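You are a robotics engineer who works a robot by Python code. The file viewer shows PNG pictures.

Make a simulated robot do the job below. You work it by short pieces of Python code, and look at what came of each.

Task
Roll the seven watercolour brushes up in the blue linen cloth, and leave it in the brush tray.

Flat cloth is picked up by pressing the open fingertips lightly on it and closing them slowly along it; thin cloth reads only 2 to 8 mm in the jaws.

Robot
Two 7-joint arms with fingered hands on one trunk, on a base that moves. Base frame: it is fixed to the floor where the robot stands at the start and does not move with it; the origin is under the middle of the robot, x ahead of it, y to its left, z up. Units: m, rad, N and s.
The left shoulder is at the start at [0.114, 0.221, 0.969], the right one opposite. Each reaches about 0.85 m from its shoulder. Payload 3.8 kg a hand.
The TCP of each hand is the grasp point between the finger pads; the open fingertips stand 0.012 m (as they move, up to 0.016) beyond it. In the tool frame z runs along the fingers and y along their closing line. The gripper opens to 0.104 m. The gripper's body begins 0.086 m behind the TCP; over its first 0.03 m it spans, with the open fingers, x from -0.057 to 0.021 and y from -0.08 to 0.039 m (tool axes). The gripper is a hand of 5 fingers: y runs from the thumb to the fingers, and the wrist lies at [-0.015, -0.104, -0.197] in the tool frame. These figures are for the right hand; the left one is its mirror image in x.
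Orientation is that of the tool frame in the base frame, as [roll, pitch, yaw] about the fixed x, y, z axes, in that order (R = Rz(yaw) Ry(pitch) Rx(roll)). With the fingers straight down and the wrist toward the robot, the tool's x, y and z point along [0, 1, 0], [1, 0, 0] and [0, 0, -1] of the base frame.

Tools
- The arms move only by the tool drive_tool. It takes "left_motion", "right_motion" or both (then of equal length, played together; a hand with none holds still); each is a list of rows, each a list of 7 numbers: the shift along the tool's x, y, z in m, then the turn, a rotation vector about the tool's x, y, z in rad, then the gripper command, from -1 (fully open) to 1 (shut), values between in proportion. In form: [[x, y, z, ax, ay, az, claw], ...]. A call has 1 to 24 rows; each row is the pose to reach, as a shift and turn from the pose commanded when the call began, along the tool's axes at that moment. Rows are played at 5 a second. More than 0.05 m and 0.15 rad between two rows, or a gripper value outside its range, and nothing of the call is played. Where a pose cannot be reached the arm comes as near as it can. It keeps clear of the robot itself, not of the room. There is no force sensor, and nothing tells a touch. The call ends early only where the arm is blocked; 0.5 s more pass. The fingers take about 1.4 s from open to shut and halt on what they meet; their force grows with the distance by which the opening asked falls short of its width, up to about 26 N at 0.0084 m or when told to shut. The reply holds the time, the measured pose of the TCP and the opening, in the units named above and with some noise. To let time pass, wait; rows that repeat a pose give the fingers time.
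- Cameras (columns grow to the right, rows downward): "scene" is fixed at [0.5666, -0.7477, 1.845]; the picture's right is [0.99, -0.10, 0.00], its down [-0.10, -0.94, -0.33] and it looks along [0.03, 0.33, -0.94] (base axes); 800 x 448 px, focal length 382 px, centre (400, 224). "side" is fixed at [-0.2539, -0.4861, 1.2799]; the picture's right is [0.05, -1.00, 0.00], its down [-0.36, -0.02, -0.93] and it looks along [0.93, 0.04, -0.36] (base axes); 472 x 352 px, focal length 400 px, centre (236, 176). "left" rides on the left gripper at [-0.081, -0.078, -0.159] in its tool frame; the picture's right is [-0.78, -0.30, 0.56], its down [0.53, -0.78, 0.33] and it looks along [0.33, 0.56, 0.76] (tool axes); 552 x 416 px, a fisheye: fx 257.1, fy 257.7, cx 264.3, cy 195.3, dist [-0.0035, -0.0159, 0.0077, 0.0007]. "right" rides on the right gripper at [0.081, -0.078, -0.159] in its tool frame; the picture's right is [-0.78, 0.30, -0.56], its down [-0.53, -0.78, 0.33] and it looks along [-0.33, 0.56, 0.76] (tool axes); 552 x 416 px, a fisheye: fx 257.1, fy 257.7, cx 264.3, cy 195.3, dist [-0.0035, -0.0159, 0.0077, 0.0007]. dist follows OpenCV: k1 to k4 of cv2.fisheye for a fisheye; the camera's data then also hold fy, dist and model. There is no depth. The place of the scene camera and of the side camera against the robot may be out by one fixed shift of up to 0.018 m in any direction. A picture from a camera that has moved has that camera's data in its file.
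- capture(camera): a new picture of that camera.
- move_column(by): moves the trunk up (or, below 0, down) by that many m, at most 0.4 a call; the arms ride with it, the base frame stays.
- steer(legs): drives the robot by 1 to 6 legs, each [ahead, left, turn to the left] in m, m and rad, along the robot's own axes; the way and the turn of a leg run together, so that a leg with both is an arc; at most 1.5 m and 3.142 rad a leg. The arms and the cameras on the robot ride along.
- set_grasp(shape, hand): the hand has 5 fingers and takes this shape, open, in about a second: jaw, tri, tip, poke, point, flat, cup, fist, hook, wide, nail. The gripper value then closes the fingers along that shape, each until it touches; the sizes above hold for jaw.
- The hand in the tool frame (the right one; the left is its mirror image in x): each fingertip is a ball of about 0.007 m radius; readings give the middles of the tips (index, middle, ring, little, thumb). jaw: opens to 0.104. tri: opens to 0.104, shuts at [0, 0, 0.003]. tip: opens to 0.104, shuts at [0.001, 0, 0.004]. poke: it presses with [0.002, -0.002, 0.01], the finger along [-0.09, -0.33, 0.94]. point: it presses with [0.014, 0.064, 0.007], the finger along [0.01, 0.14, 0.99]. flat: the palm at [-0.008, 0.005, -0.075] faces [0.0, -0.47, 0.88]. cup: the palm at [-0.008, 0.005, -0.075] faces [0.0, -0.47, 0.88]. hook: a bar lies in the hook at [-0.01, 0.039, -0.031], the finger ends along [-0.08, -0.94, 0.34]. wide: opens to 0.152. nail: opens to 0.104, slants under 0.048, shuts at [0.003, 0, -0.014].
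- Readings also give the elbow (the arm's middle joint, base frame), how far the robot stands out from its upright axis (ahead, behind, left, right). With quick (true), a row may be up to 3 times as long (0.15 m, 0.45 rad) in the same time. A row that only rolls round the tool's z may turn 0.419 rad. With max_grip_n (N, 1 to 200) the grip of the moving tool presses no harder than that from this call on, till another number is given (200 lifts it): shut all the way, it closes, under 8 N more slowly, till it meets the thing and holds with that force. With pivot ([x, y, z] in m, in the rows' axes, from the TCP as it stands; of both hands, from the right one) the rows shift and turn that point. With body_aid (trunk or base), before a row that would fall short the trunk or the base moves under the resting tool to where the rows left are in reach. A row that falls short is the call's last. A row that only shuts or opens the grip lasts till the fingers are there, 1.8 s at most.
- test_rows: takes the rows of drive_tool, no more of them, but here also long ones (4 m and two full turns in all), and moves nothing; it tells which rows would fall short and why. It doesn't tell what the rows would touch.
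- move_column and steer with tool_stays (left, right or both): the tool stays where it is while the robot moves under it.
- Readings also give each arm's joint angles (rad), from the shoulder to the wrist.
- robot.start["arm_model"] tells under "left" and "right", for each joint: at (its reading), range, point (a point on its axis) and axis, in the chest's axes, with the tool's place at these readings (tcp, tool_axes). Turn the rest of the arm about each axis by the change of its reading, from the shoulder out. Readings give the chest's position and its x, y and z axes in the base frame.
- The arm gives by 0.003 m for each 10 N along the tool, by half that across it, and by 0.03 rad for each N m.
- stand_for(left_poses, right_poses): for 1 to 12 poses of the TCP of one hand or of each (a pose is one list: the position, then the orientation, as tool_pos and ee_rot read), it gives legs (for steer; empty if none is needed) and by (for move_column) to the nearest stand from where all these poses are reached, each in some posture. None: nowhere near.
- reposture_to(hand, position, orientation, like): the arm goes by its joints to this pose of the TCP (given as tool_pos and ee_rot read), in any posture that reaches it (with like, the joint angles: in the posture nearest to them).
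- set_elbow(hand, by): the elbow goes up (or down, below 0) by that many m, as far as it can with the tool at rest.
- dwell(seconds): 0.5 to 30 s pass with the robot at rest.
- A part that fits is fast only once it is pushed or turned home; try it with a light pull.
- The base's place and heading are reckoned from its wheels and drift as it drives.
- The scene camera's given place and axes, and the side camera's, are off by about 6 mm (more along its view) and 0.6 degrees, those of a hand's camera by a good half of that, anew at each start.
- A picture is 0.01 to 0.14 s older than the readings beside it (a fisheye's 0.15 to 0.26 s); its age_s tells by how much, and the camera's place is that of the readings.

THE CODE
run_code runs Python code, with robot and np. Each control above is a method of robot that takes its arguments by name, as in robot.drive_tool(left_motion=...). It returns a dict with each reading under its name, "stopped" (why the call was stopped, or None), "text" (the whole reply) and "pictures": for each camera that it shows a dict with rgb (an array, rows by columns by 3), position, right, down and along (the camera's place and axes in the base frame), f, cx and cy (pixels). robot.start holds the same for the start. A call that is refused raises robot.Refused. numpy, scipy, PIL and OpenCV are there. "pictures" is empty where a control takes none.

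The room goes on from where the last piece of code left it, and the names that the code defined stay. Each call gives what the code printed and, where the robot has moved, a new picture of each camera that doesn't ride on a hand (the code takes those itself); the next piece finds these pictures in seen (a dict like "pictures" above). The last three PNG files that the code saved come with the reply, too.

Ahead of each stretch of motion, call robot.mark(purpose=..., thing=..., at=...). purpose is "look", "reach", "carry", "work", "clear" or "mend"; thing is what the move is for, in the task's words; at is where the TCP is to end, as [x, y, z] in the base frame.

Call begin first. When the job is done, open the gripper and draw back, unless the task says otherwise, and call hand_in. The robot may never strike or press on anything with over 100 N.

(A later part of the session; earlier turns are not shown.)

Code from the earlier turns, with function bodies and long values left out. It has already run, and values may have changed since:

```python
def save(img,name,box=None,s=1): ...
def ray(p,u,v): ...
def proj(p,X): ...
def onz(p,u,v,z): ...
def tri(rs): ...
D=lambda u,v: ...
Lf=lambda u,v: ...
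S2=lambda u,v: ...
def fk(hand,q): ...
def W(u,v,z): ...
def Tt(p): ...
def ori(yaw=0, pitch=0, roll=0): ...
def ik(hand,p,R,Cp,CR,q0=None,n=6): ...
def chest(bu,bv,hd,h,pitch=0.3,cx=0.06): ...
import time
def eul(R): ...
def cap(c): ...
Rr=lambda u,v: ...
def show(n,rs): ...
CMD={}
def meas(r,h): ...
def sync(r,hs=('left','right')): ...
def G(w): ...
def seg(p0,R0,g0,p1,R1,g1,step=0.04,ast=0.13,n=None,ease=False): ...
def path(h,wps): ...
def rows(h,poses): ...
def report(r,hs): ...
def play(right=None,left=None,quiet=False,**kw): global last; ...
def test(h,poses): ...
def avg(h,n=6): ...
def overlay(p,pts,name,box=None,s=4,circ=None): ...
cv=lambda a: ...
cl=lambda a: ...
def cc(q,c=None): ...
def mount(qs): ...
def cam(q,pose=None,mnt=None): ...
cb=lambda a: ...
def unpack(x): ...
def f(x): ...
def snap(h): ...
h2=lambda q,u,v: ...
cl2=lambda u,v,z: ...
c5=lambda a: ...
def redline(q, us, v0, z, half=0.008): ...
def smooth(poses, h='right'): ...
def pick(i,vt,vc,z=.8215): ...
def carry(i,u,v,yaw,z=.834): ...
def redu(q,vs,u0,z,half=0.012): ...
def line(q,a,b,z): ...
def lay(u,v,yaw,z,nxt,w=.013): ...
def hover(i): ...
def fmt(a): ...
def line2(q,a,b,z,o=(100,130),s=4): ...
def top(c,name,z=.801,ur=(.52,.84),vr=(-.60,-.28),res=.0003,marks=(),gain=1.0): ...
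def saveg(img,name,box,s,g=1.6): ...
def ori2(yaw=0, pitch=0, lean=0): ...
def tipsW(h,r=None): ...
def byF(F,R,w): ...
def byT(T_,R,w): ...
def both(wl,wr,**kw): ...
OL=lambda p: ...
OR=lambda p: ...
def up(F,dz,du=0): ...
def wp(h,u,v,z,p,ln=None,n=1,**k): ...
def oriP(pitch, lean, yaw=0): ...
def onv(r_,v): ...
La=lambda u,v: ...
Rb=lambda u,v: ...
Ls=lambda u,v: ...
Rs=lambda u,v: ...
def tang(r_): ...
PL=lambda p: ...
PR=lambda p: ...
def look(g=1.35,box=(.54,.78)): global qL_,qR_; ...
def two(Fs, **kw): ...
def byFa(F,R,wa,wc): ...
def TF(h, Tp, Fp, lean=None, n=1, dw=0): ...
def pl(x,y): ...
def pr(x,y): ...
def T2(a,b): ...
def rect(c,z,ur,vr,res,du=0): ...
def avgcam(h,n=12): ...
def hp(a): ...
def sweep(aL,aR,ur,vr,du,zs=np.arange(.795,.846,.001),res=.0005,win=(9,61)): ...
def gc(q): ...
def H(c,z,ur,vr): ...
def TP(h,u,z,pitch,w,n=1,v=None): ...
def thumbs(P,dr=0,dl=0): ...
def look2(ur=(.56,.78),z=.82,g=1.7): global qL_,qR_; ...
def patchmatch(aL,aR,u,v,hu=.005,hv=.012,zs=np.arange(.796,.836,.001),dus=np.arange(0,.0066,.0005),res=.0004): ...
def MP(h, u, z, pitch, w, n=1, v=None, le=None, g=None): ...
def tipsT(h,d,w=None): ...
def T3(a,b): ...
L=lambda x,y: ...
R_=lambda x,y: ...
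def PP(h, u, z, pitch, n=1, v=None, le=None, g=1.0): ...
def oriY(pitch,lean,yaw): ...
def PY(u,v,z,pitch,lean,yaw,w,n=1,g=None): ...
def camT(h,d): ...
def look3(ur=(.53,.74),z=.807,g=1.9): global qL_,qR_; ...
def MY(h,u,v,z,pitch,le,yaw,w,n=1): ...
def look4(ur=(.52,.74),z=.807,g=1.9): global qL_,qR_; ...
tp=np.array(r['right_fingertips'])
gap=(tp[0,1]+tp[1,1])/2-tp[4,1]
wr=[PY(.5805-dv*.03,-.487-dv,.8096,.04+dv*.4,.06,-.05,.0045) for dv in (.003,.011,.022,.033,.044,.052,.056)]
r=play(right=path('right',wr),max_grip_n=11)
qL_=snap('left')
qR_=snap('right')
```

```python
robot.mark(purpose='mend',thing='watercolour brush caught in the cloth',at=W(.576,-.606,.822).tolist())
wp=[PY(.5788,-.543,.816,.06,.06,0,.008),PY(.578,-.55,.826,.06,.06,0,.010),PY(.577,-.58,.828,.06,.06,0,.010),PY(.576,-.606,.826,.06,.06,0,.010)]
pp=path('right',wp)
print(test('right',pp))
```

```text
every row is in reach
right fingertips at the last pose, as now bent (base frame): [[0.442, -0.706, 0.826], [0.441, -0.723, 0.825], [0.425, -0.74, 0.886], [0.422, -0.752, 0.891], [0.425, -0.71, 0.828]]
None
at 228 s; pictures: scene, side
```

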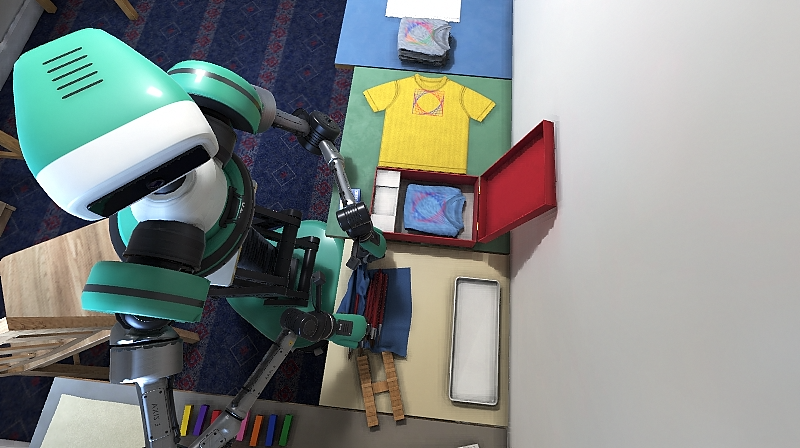

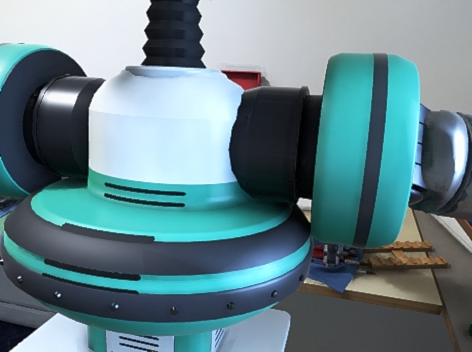

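```python
r=play(right=pp)
def look5(ur=(.50,.72),vr=(-.76,-.42),z=.804,g=1.9):
    global qL_,qR_
    time.sleep(.4);qL_=snap('left');qR_=snap('right')
    top(cam(qL_),'a.png',z=z,ur=ur,vr=(-.70,-.36),res=.0003,gain=g)
    top(cam(qR_),'b.png',z=z,ur=ur,vr=vr,res=.0003,gain=g)
    top(cap('scene'),'c.png',z=z,ur=(.48,.82),vr=(-.82,-.30),res=.0005,gain=1.5)
look5()
print([Tt(x).round(4).tolist() for x in tipsW('right')])
```

```text
right t 229.1 at [ 0.5732 -0.6112  0.8293] err [-0.003  -0.005  -0.0002] rot err [0.007 0.005 0.008] w 0.0095 q [1.094, 1.581, -1.463, 2.443, 0.642, -0.906, 1.197] elbow [ 0.27 -0.86  1.15]
[[0.5885, -0.5969, 0.8251], [0.5885, -0.6141, 0.8236], [0.5731, -0.6351, 0.8831], [0.5716, -0.6461, 0.8891], [0.5631, -0.6069, 0.8275]]
at 229 s; pictures: scene, side, a.png, b.png, c.png
```

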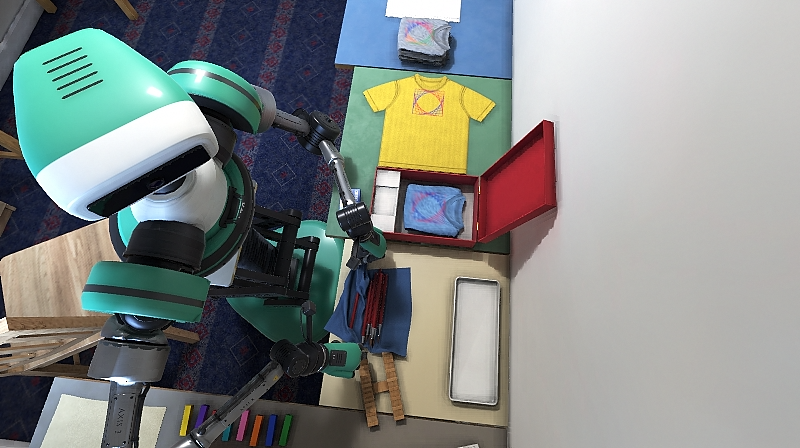

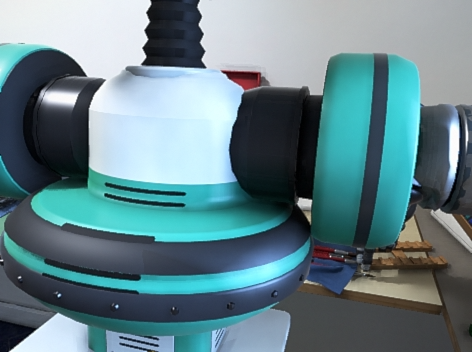

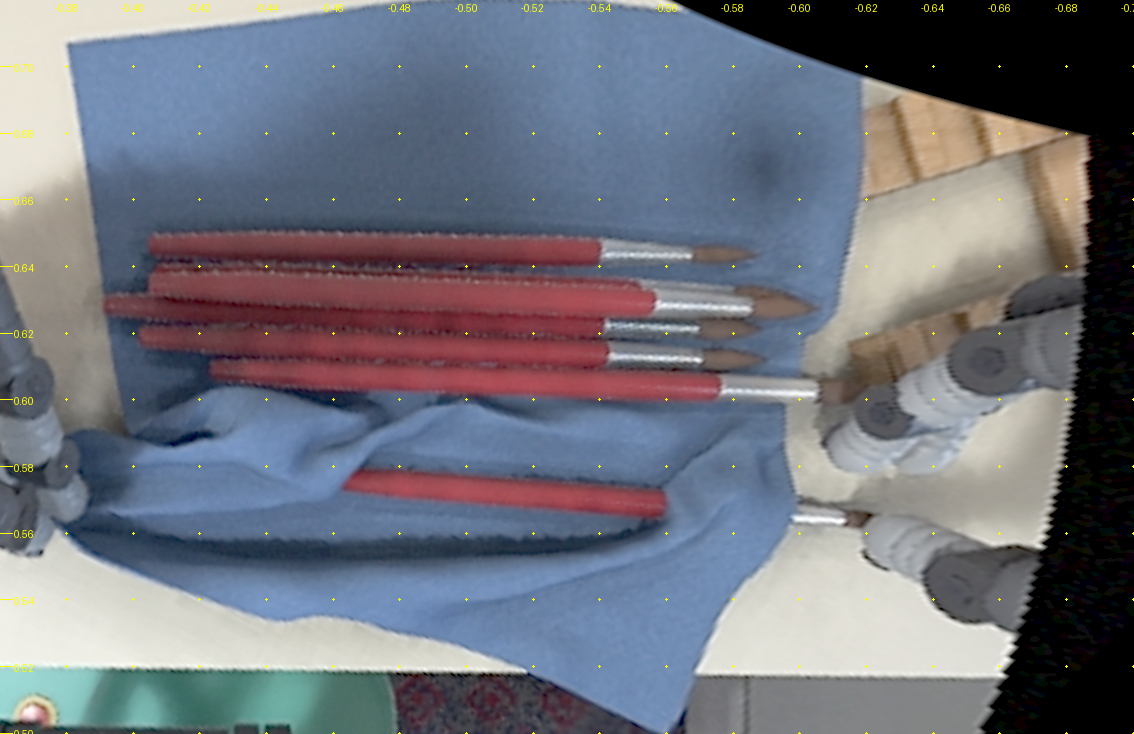

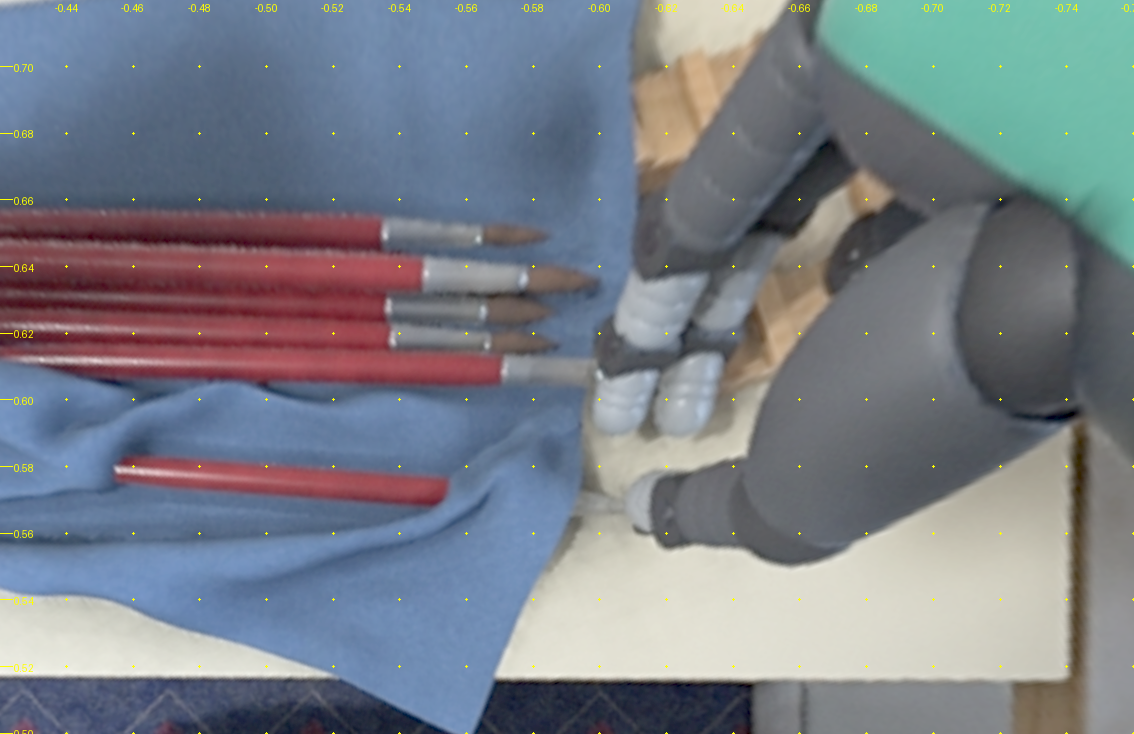

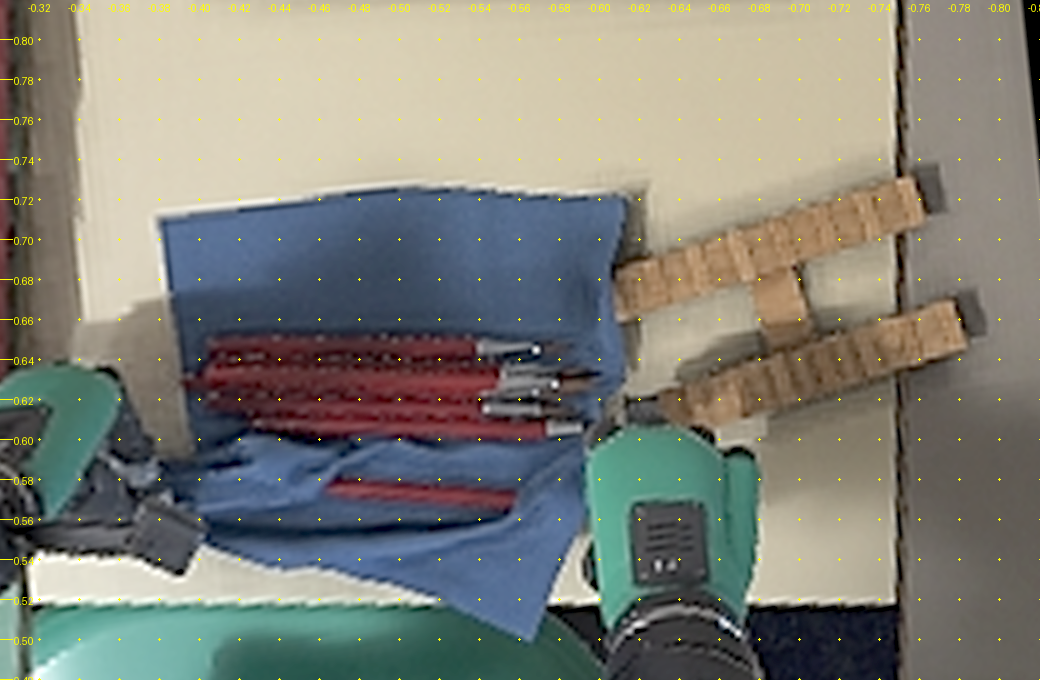

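```python
robot.mark(purpose='mend',thing='watercolour brush caught in the cloth',at=W(.563,-.638,.807).tolist())
wp=[PY(.5685,-.608,.818,.08,.04,-.07,.002),PY(.568,-.608,.812,.08,.04,-.07,.002),PY(.568,-.608,.8075,.08,.04,-.07,.002,n=2),dict(n=1)]
pp=path('right',wp)
r=play(right=pp,max_grip_n=11)
look5()
print([Tt(x).round(4).tolist() for x in tipsW('right')],r['right_fingertips'])
```

```text
right t 230.8 at [ 0.5648 -0.6109  0.8155] err [-0.0035 -0.0027  0.0045] rot err [ 0.002 -0.002  0.005] w 0.0002 q [1.061, 1.543, -1.484, 2.445, 0.557, -0.979, 1.3] elbow [ 0.28 -0.86  1.14]
[[0.5728, -0.5996, 0.8074], [0.5708, -0.6174, 0.8076], [0.5646, -0.6359, 0.8699], [0.5634, -0.6464, 0.8747], [0.5628, -0.6078, 0.8085]] [[0.0087, 0.0042, 0.0036], [-0.0092, 0.0034, 0.0028], [-0.0256, -0.0064, -0.0597], [-0.0359, -0.0073, -0.0648], [-0.0001, -0.0053, 0.0029]]
at 232 s; pictures: scene, side, a.png, b.png, c.png
```

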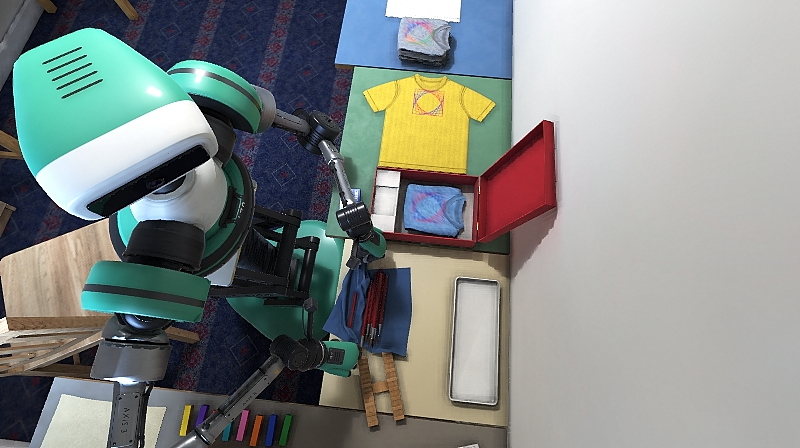

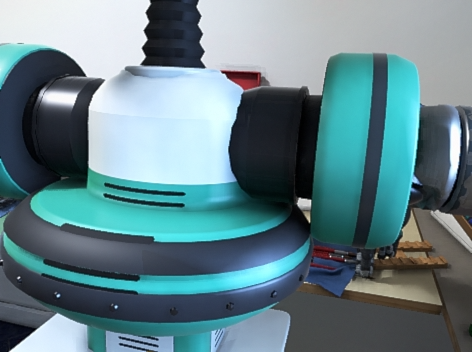

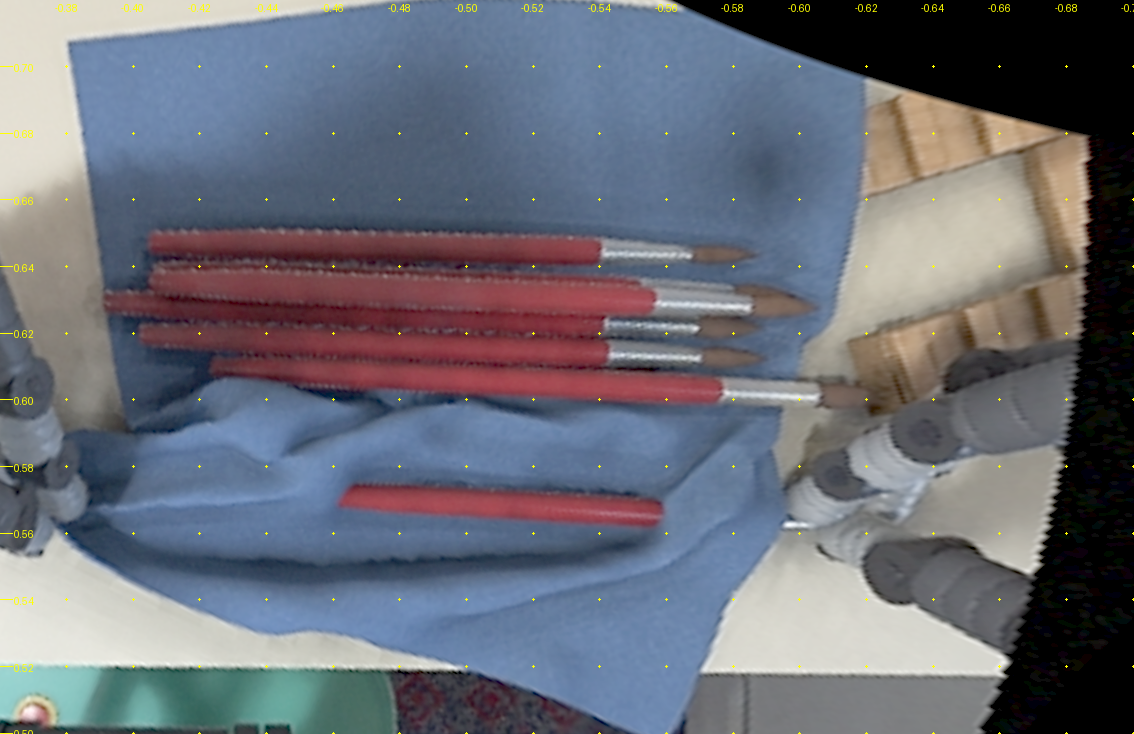

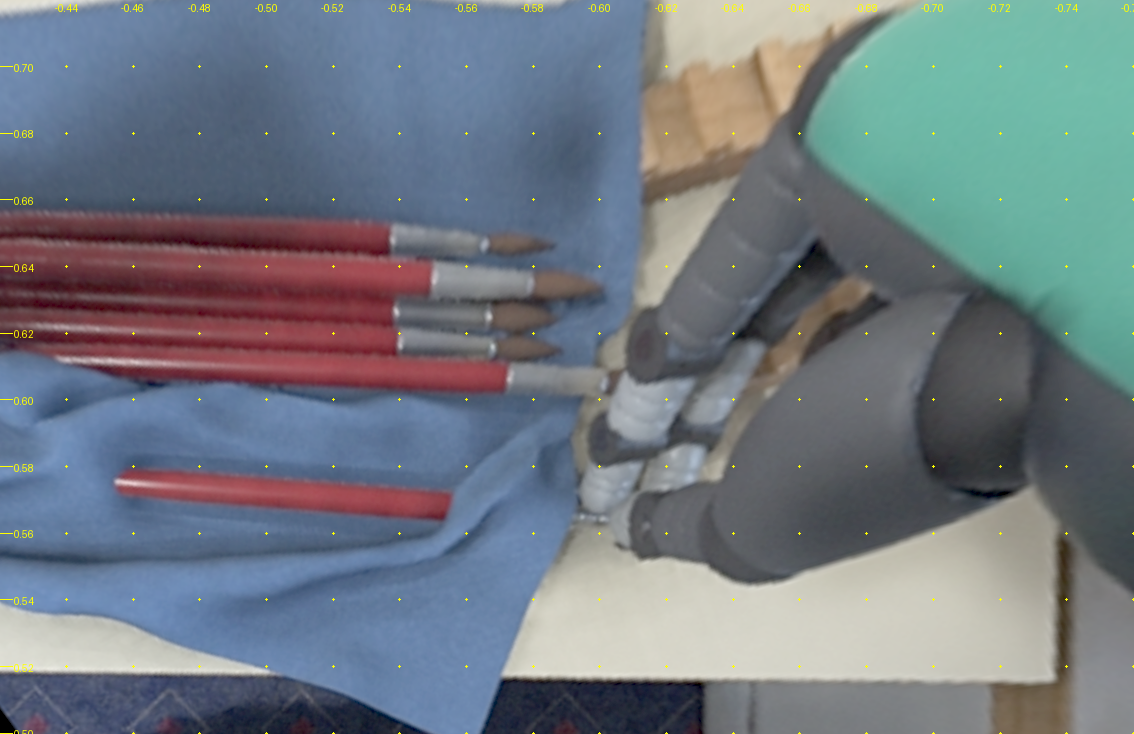

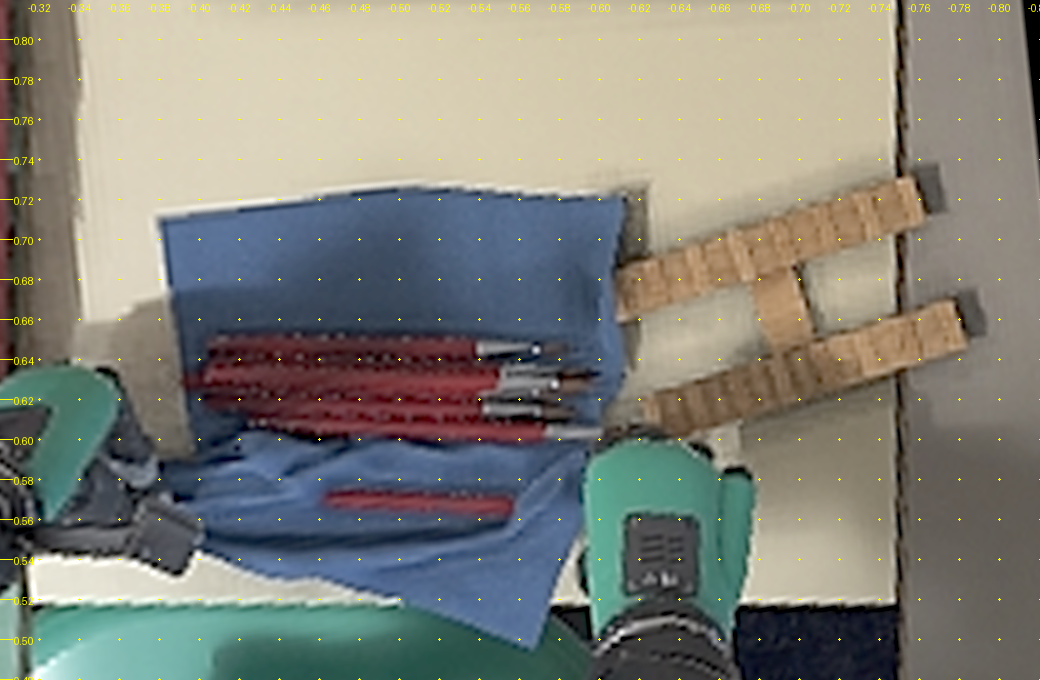

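```python
wp=[PY(.5672,-.616,.8088,.08,.04,-.07,.002),PY(.5655,-.640,.8088,.08,.04,-.07,.002,n=3)]
r=play(right=path('right',wp))
look5()
print([Tt(x).round(4).tolist() for x in tipsW('right')],r['right_fingertips'])
```

```text
right t 232.8 at [ 0.561  -0.643   0.8125] err [-0.0047 -0.0029  0.0002] rot err [ 0.006 -0.001  0.003] w 0.0002 q [1.049, 1.641, -1.478, 2.421, 0.604, -0.873, 1.227] elbow [ 0.25 -0.86  1.16]
[[0.5685, -0.6316, 0.8084], [0.5679, -0.6489, 0.8074], [0.5628, -0.6677, 0.8729], [0.5614, -0.6801, 0.8793], [0.5618, -0.6391, 0.8106]] [[0.0086, 0.0024, 0.0041], [-0.0088, 0.0031, 0.0043], [-0.0252, -0.0059, -0.0614], [-0.0375, -0.0069, -0.0682], [0.0007, -0.0039, 0.002]]
at 234 s; pictures: scene, side, a.png, b.png, c.png
```

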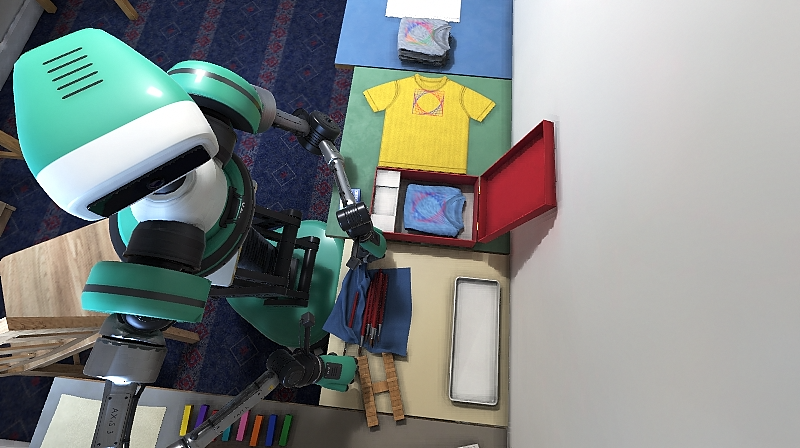

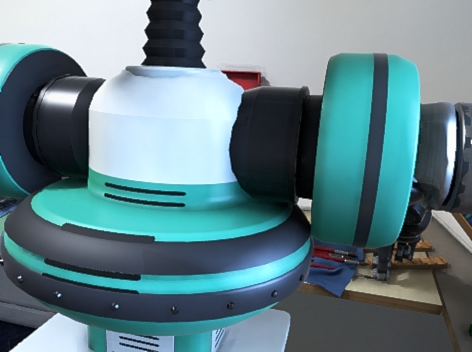

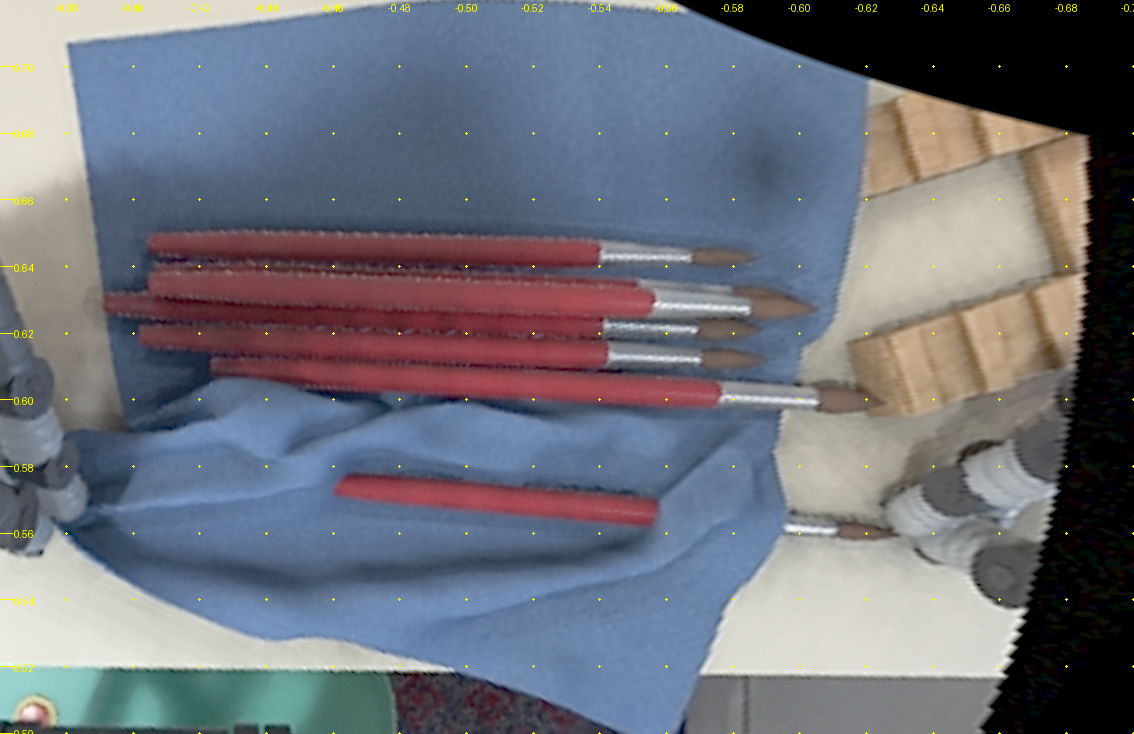

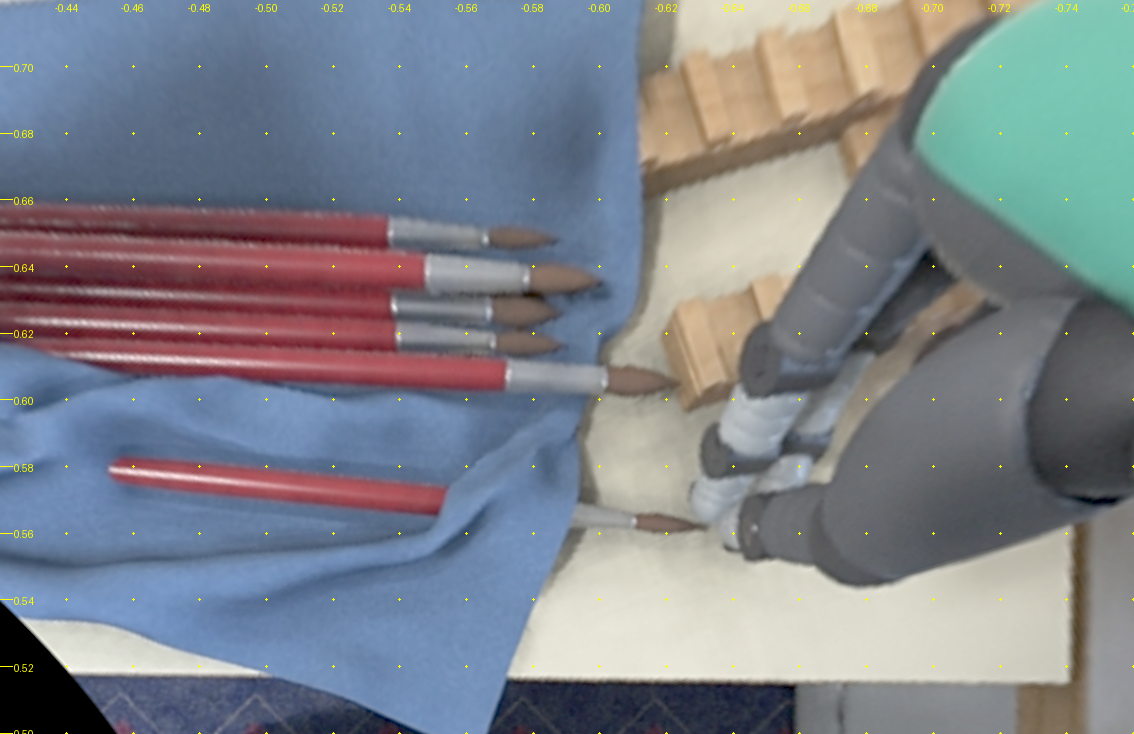

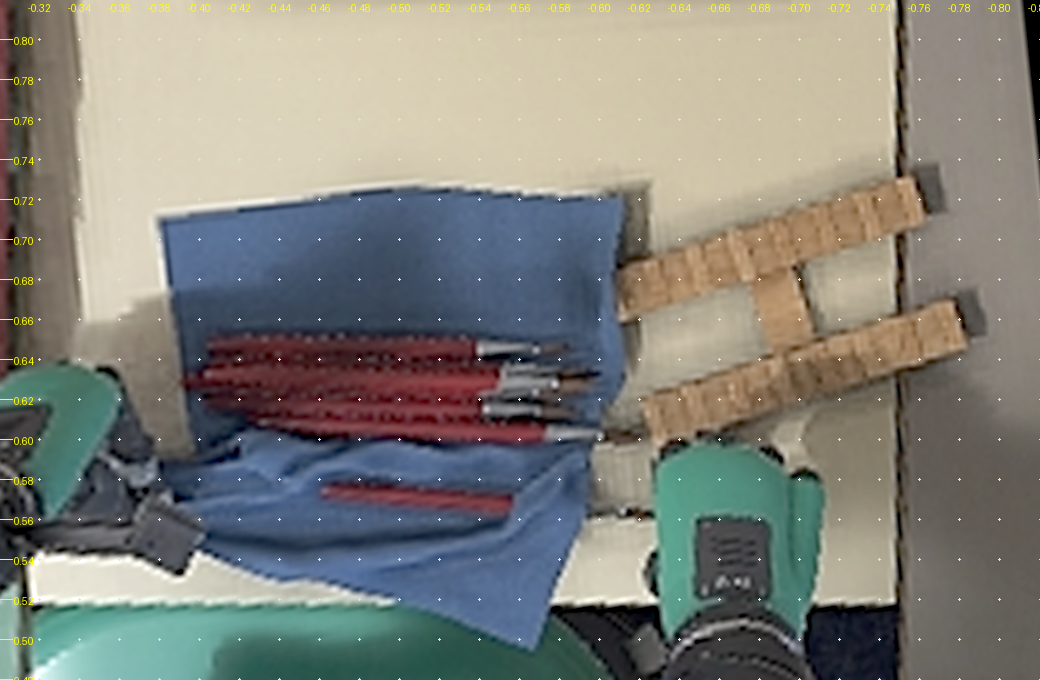

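```python
robot.mark(purpose='mend',thing='watercolour brush caught in the cloth',at=W(.565,-.605,.835).tolist())
wp=[PY(.5655,-.638,.822,.06,.03,-.07,.01),PY(.565,-.61,.842,.0,.0,-.07,.016,n=2)]
pp=path('right',wp);print(test('right',pp))
r=play(right=pp)
r=robot.set_grasp(shape='nail',hand='right');last=r
print(r['text'])
```

```text
right hand would fall short: row 3 (row 3: joint 4 at its end (1 is at the shoulder); short by 0.016 m and 0.035 rad; the last pose is in reach with the trunk moved by 0.05 m; with body_aid the robot looks for a place from which the rows are in reach)
right fingertips at the last pose, as now bent (base frame): [[0.428, -0.708, 0.842], [0.423, -0.725, 0.843], [0.412, -0.738, 0.912], [0.408, -0.749, 0.916], [0.42, -0.714, 0.844]]
None
right t 235.3 at [ 0.5621 -0.6249  0.8371] err [-0.0029 -0.0149 -0.0084] rot err [0.027 0.009 0.005] w 0.0142 q [1.063, 1.632, -1.45, 2.512, 0.536, -0.974, 1.293] elbow [ 0.26 -0.87  1.15]
time: 236.2
left_tool_pos: [0.4823, -0.481, 0.8186]
left_ee_rot: [-2.638, 0.131, 1.43]
left_width: 0.0
left_shape: tri
left_fingertips: [[-0.0104, 0.0022, 0.0034], [0.0087, 0.0006, 0.0053], [0.0254, -0.0037, -0.0663], [0.0366, -0.0052, -0.0699], [-0.0002, -0.0058, 0.0042]]
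left_joint angles: [0.681, 0.349, -0.925, 1.99, 0.616, -1.812, 1.189]
left_elbow: [0.4054, -0.1381, 0.9263]
right_tool_pos: [0.4214, -0.7274, 0.837]
right_ee_rot: [-3.113, -0.009, 1.289]
right_width: 0.0974
right_shape: nail
right_fingertips: [[0.0006, 0.0581, 0.0013], [-0.0085, -0.0046, -0.043], [-0.0243, -0.0069, -0.0561], [-0.0358, -0.0085, -0.0616], [0.0002, -0.0587, 0.002]]
right_joint angles: [1.063, 1.635, -1.45, 2.51, 0.538, -0.972, 1.292]
right_elbow: [0.0713, -0.8989, 1.1539]
trunk travel left (down, up): [-0.235, 0.221]
robot x, y, heading: [0.133, -0.3862, -0.229]
stands out: [0.44, 0.385, 0.363, 0.581]
chest position: [0.1399, -0.3862, 1.1617]
chest axes: [[0.9656, -0.2256, -0.1296], [0.2275, 0.9738, 0.0001], [0.1262, -0.0296, 0.9916]]
at 236 s; pictures: scene, side
```

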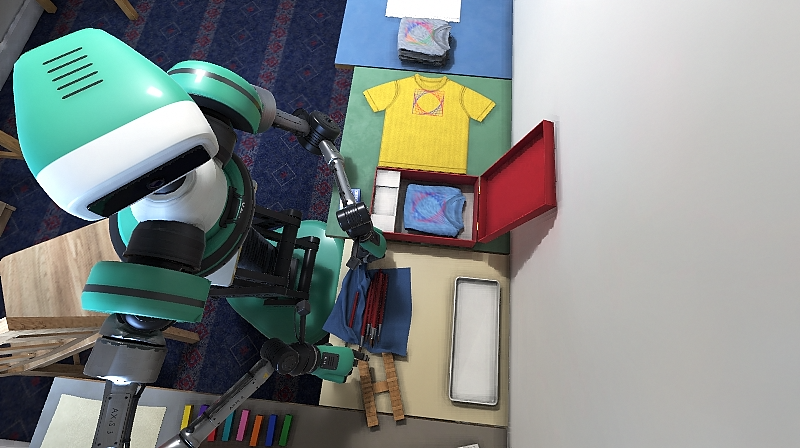

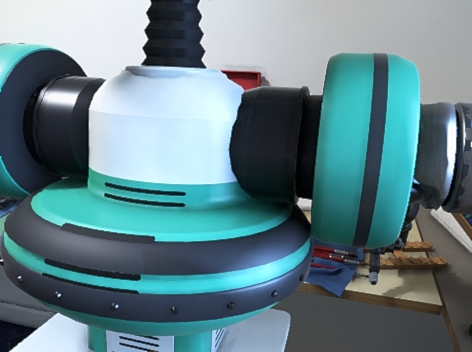

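```python
t=robot.test_rows(right_motion=[[0,0,0,0,0,0,-1]]);print(t['text'])
from scipy.spatial.transform import Rotation as Rot
Rm=Rot.from_euler('xyz',r['right_ee_rot']).as_matrix()
print([ (np.array(r['right_tool_pos'])+Rm@np.array(x)).round(4).tolist() for x in r['right_fingertips']])
print([x.round(4).tolist() for x in tipsW('right')])
```

```text
every row is in reach
right fingertips at the last pose, as now bent (base frame): [[0.477, -0.742, 0.834], [0.418, -0.735, 0.885], [0.409, -0.749, 0.894], [0.406, -0.76, 0.9], [0.365, -0.71, 0.838]]
[[0.4773, -0.7429, 0.834], [0.4157, -0.735, 0.88], [0.4094, -0.7498, 0.8931], [0.4048, -0.7604, 0.8985], [0.365, -0.7109, 0.8367]]
[[0.4836, -0.7284, 0.8442], [0.4208, -0.72, 0.8885], [0.4143, -0.7346, 0.9016], [0.4096, -0.7452, 0.9071], [0.3712, -0.6969, 0.8435]]
at 240 s; pictures: scene, side
```

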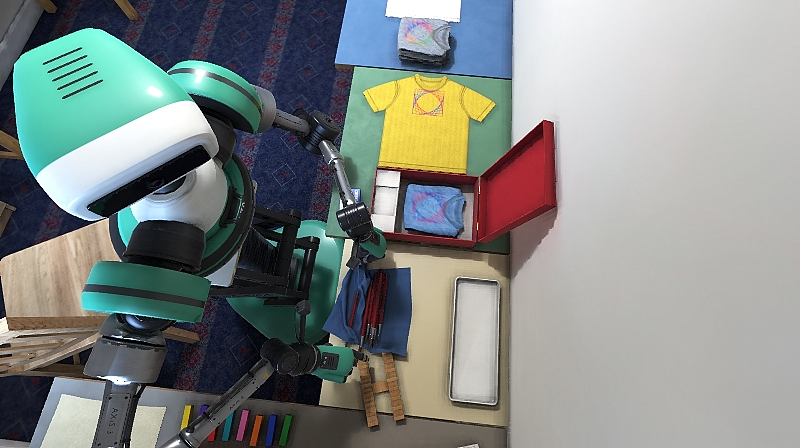

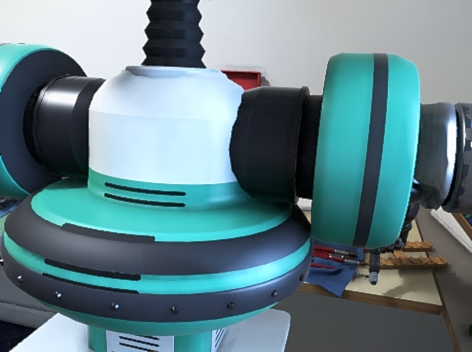

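```python
robot.mark(purpose='mend',thing='watercolour brush caught in the cloth',at=W(.565,-.604,.825).tolist())
r=robot.move_column(by=.06,tool_stays='both');last=r
print(r['text'])
sync(r);CMD['right'][2]=-1.
print(Tt(CMD['left'][0]),Tt(CMD['right'][0]))
def PT(u,v,z,pitch,lean,yaw,w,n=1,g=None,off=(0,0,0)):
    R=oriY(pitch,lean,yaw);return dict(p=W(u,v,z)-R@np.array(off),R=R,g=G(w) if g is None else g,n=n)
wp=[PT(.565,-.604,.835,0,0,-.07,.016,n=5),dict(n=2)]
pp=path('right',wp);test('right',pp)
```

```text
time: 241.4
left_tool_pos: [0.4823, -0.4821, 0.8174]
left_ee_rot: [-2.634, 0.129, 1.431]
left_width: 0.0
left_shape: tri
left_fingertips: [[-0.0104, 0.0022, 0.0034], [0.0087, 0.0006, 0.0053], [0.0254, -0.0037, -0.0663], [0.0366, -0.0052, -0.0699], [-0.0002, -0.0058, 0.0042]]
left_joint angles: [0.593, 0.361, -0.988, 1.827, 0.572, -1.621, 1.136]
left_elbow: [0.3825, -0.1332, 0.9844]
right_tool_pos: [0.4216, -0.7277, 0.8369]
right_ee_rot: [-3.113, -0.009, 1.289]
right_width: 0.0984
right_shape: nail
right_fingertips: [[-0.0008, 0.0582, 0.0023], [-0.0091, -0.0036, -0.0469], [-0.0243, -0.0069, -0.0561], [-0.0358, -0.0085, -0.0616], [0.0002, -0.0587, 0.002]]
right_joint angles: [1.025, 1.477, -1.635, 2.33, 0.353, -0.908, 1.396]
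right_elbow: [0.0901, -0.8985, 1.1878]
trunk travel left (down, up): [-0.295, 0.161]
robot x, y, heading: [0.133, -0.3862, -0.229]
stands out: [0.44, 0.385, 0.371, 0.576]
chest position: [0.1239, -0.3829, 1.2247]
chest axes: [[0.9714, -0.227, -0.0699], [0.2275, 0.9738, 0.0001], [0.068, -0.016, 0.9976]]
[ 0.5711 -0.3727  0.8174] [ 0.5622 -0.6255  0.8369]
every row is in reach
right fingertips at the last pose, as now bent (base frame): [[0.484, -0.724, 0.833], [0.423, -0.716, 0.882], [0.414, -0.73, 0.891], [0.41, -0.74, 0.897], [0.371, -0.691, 0.833]]
at 241 s; pictures: scene, side
```

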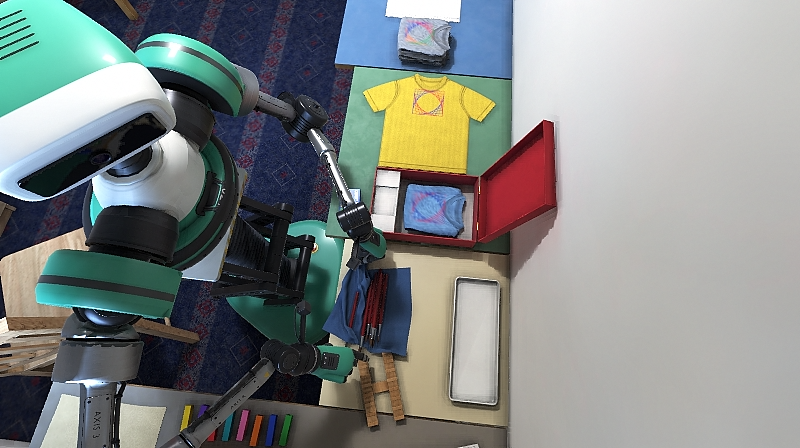

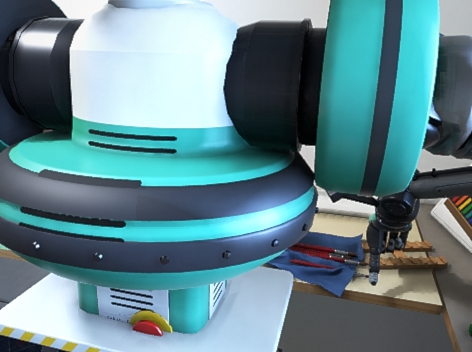

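```python
wp=[PT(.565,-.603,.830,0,0,-.07,.016,n=5),dict(n=2)]
r=play(right=path('right',wp),max_grip_n=26)
look5(ur=(.52,.66),vr=(-.68,-.52))
top(cam(qR_),'b.png',z=.803,ur=(.53,.63),vr=(-.66,-.54),res=.00012,gain=1.9)
print([Tt(x).round(4).tolist() for x in tipsW('right')],r['right_fingertips'])
```

```text
right t 243.2 at [ 0.5641 -0.6043  0.8291] err [-0.0009 -0.0013 -0.0009] rot err [0.004 0.009 0.006] w 0.0226 q [0.997, 1.396, -1.639, 2.334, 0.264, -0.976, 1.473] elbow [ 0.29 -0.85  1.17]
[[0.5801, -0.6008, 0.8443], [0.5598, -0.6122, 0.8781], [0.5564, -0.6268, 0.8861], [0.554, -0.6381, 0.8916], [0.5456, -0.5998, 0.8445]] [[0.0032, 0.0149, -0.0143], [-0.0095, -0.0045, -0.0481], [-0.0243, -0.0069, -0.0561], [-0.0358, -0.0085, -0.0616], [0.0018, -0.0196, -0.0145]]
at 243 s; pictures: scene, side, a.png, c.png, b.png
```

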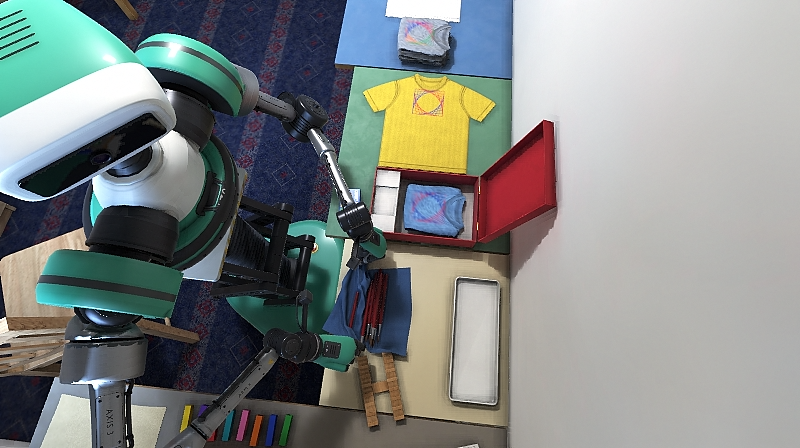

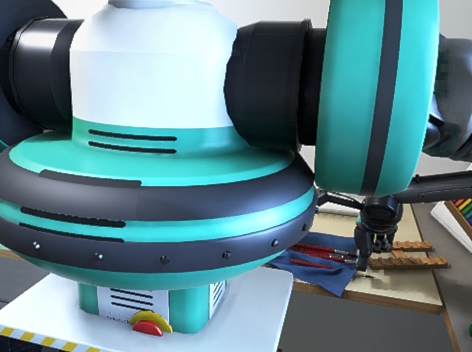

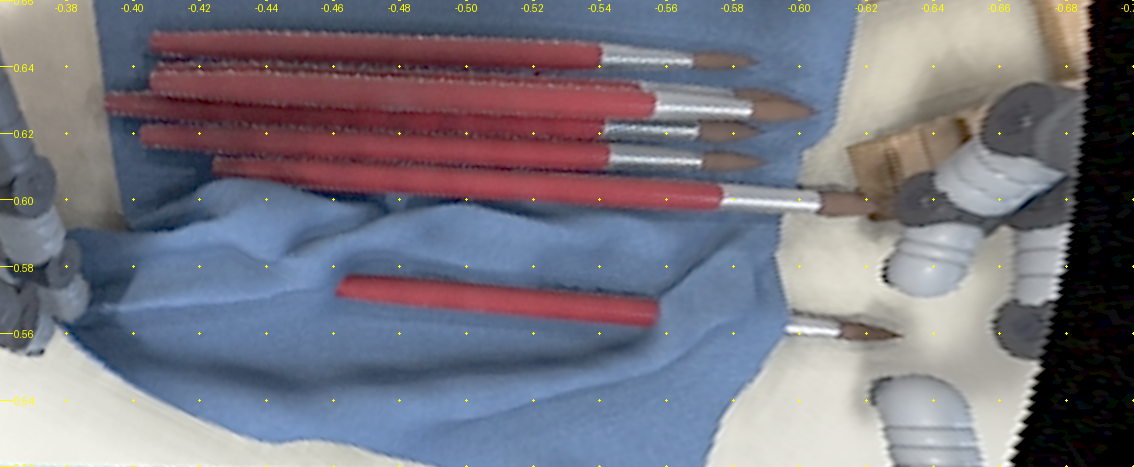

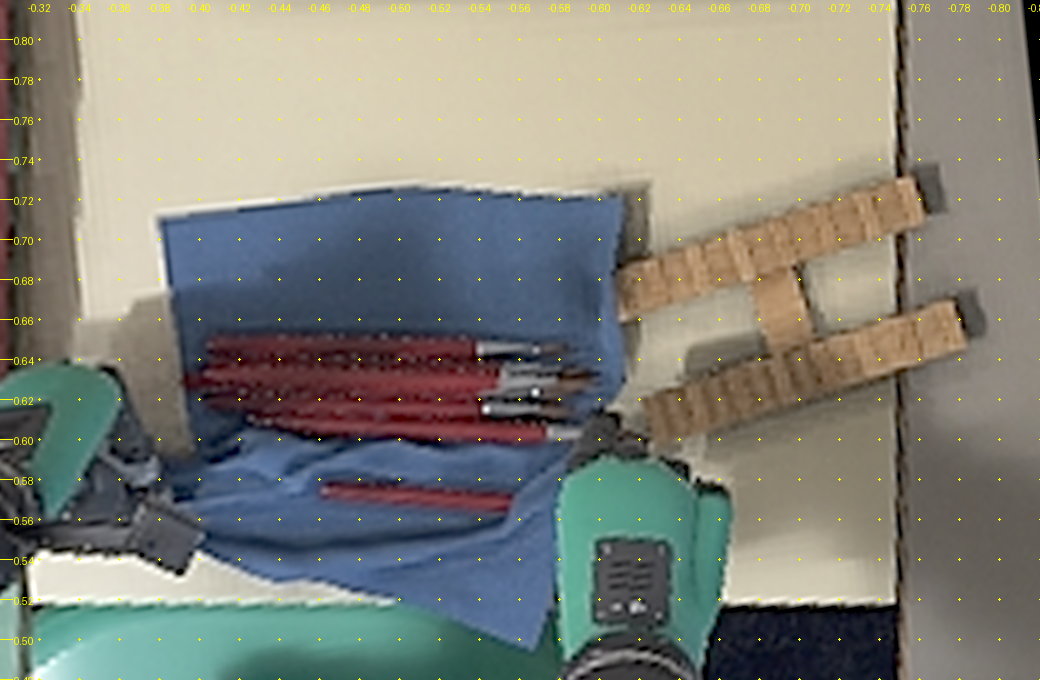

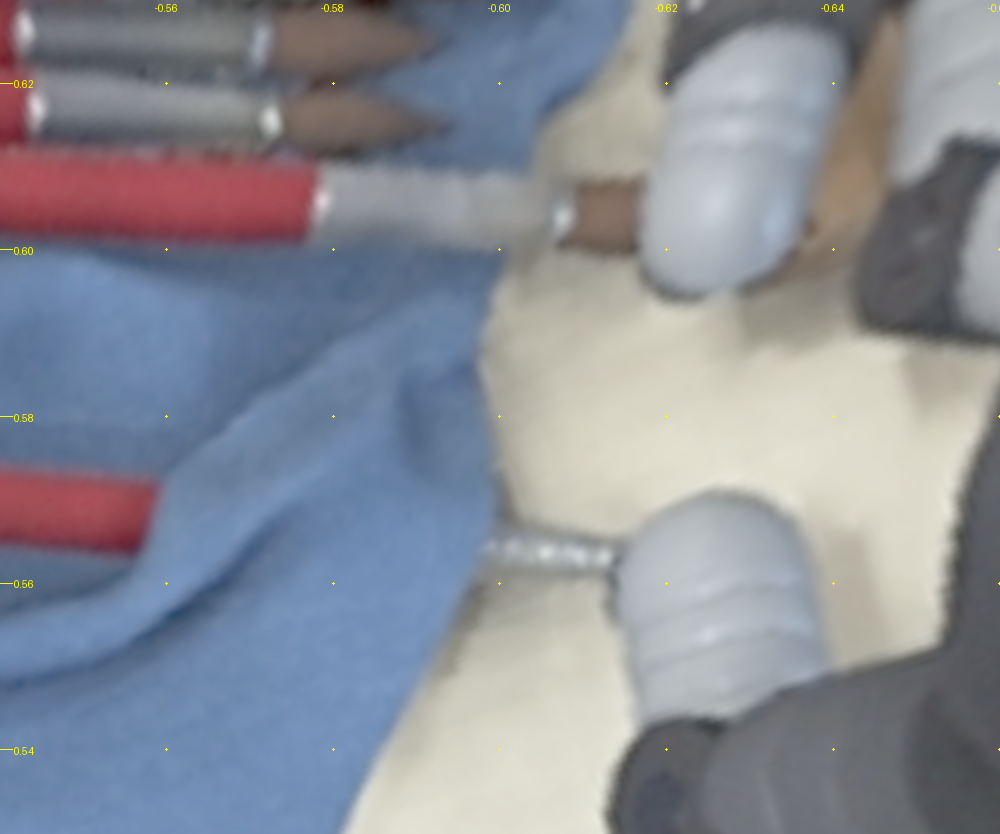

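```python
NO=(0.003,-.001,-.0144)
def PN(u,v,z,yaw,w,n=1,g=None,pitch=0,lean=0): return PT(u,v,z,pitch,lean,yaw,w,n,g,off=NO)
robot.mark(purpose='mend',thing='watercolour brush caught in the cloth',at=W(.564,-.612,.79).tolist())
wp=[PN(.5642,-.608,.818,-.07,.016,n=2),PN(.5642,-.608,.809,-.07,.016),PN(.5642,-.608,.805,-.07,.016),dict(n=1)]
r=play(right=path('right',wp))
print(r['right_fingertips'])
look5(ur=(.52,.66),vr=(-.68,-.52))
top(cam(qR_),'b.png',z=.803,ur=(.53,.63),vr=(-.66,-.54),res=.00012,gain=1.9)
```

```text
right t 244.4 at [ 0.5633 -0.6108  0.7959] err [-0.0017  0.0003  0.0053] rot err [-0.01   0.009  0.004] w 0.0164 q [0.927, 1.36, -1.66, 2.244, 0.147, -0.913, 1.545] elbow [ 0.3  -0.85  1.16]
[[0.0033, 0.0139, -0.015], [-0.0094, -0.0049, -0.0464], [-0.0243, -0.0069, -0.0561], [-0.0358, -0.0085, -0.0616], [0.0018, -0.0169, -0.015]]
at 245 s; pictures: scene, side, a.png, c.png, b.png
```

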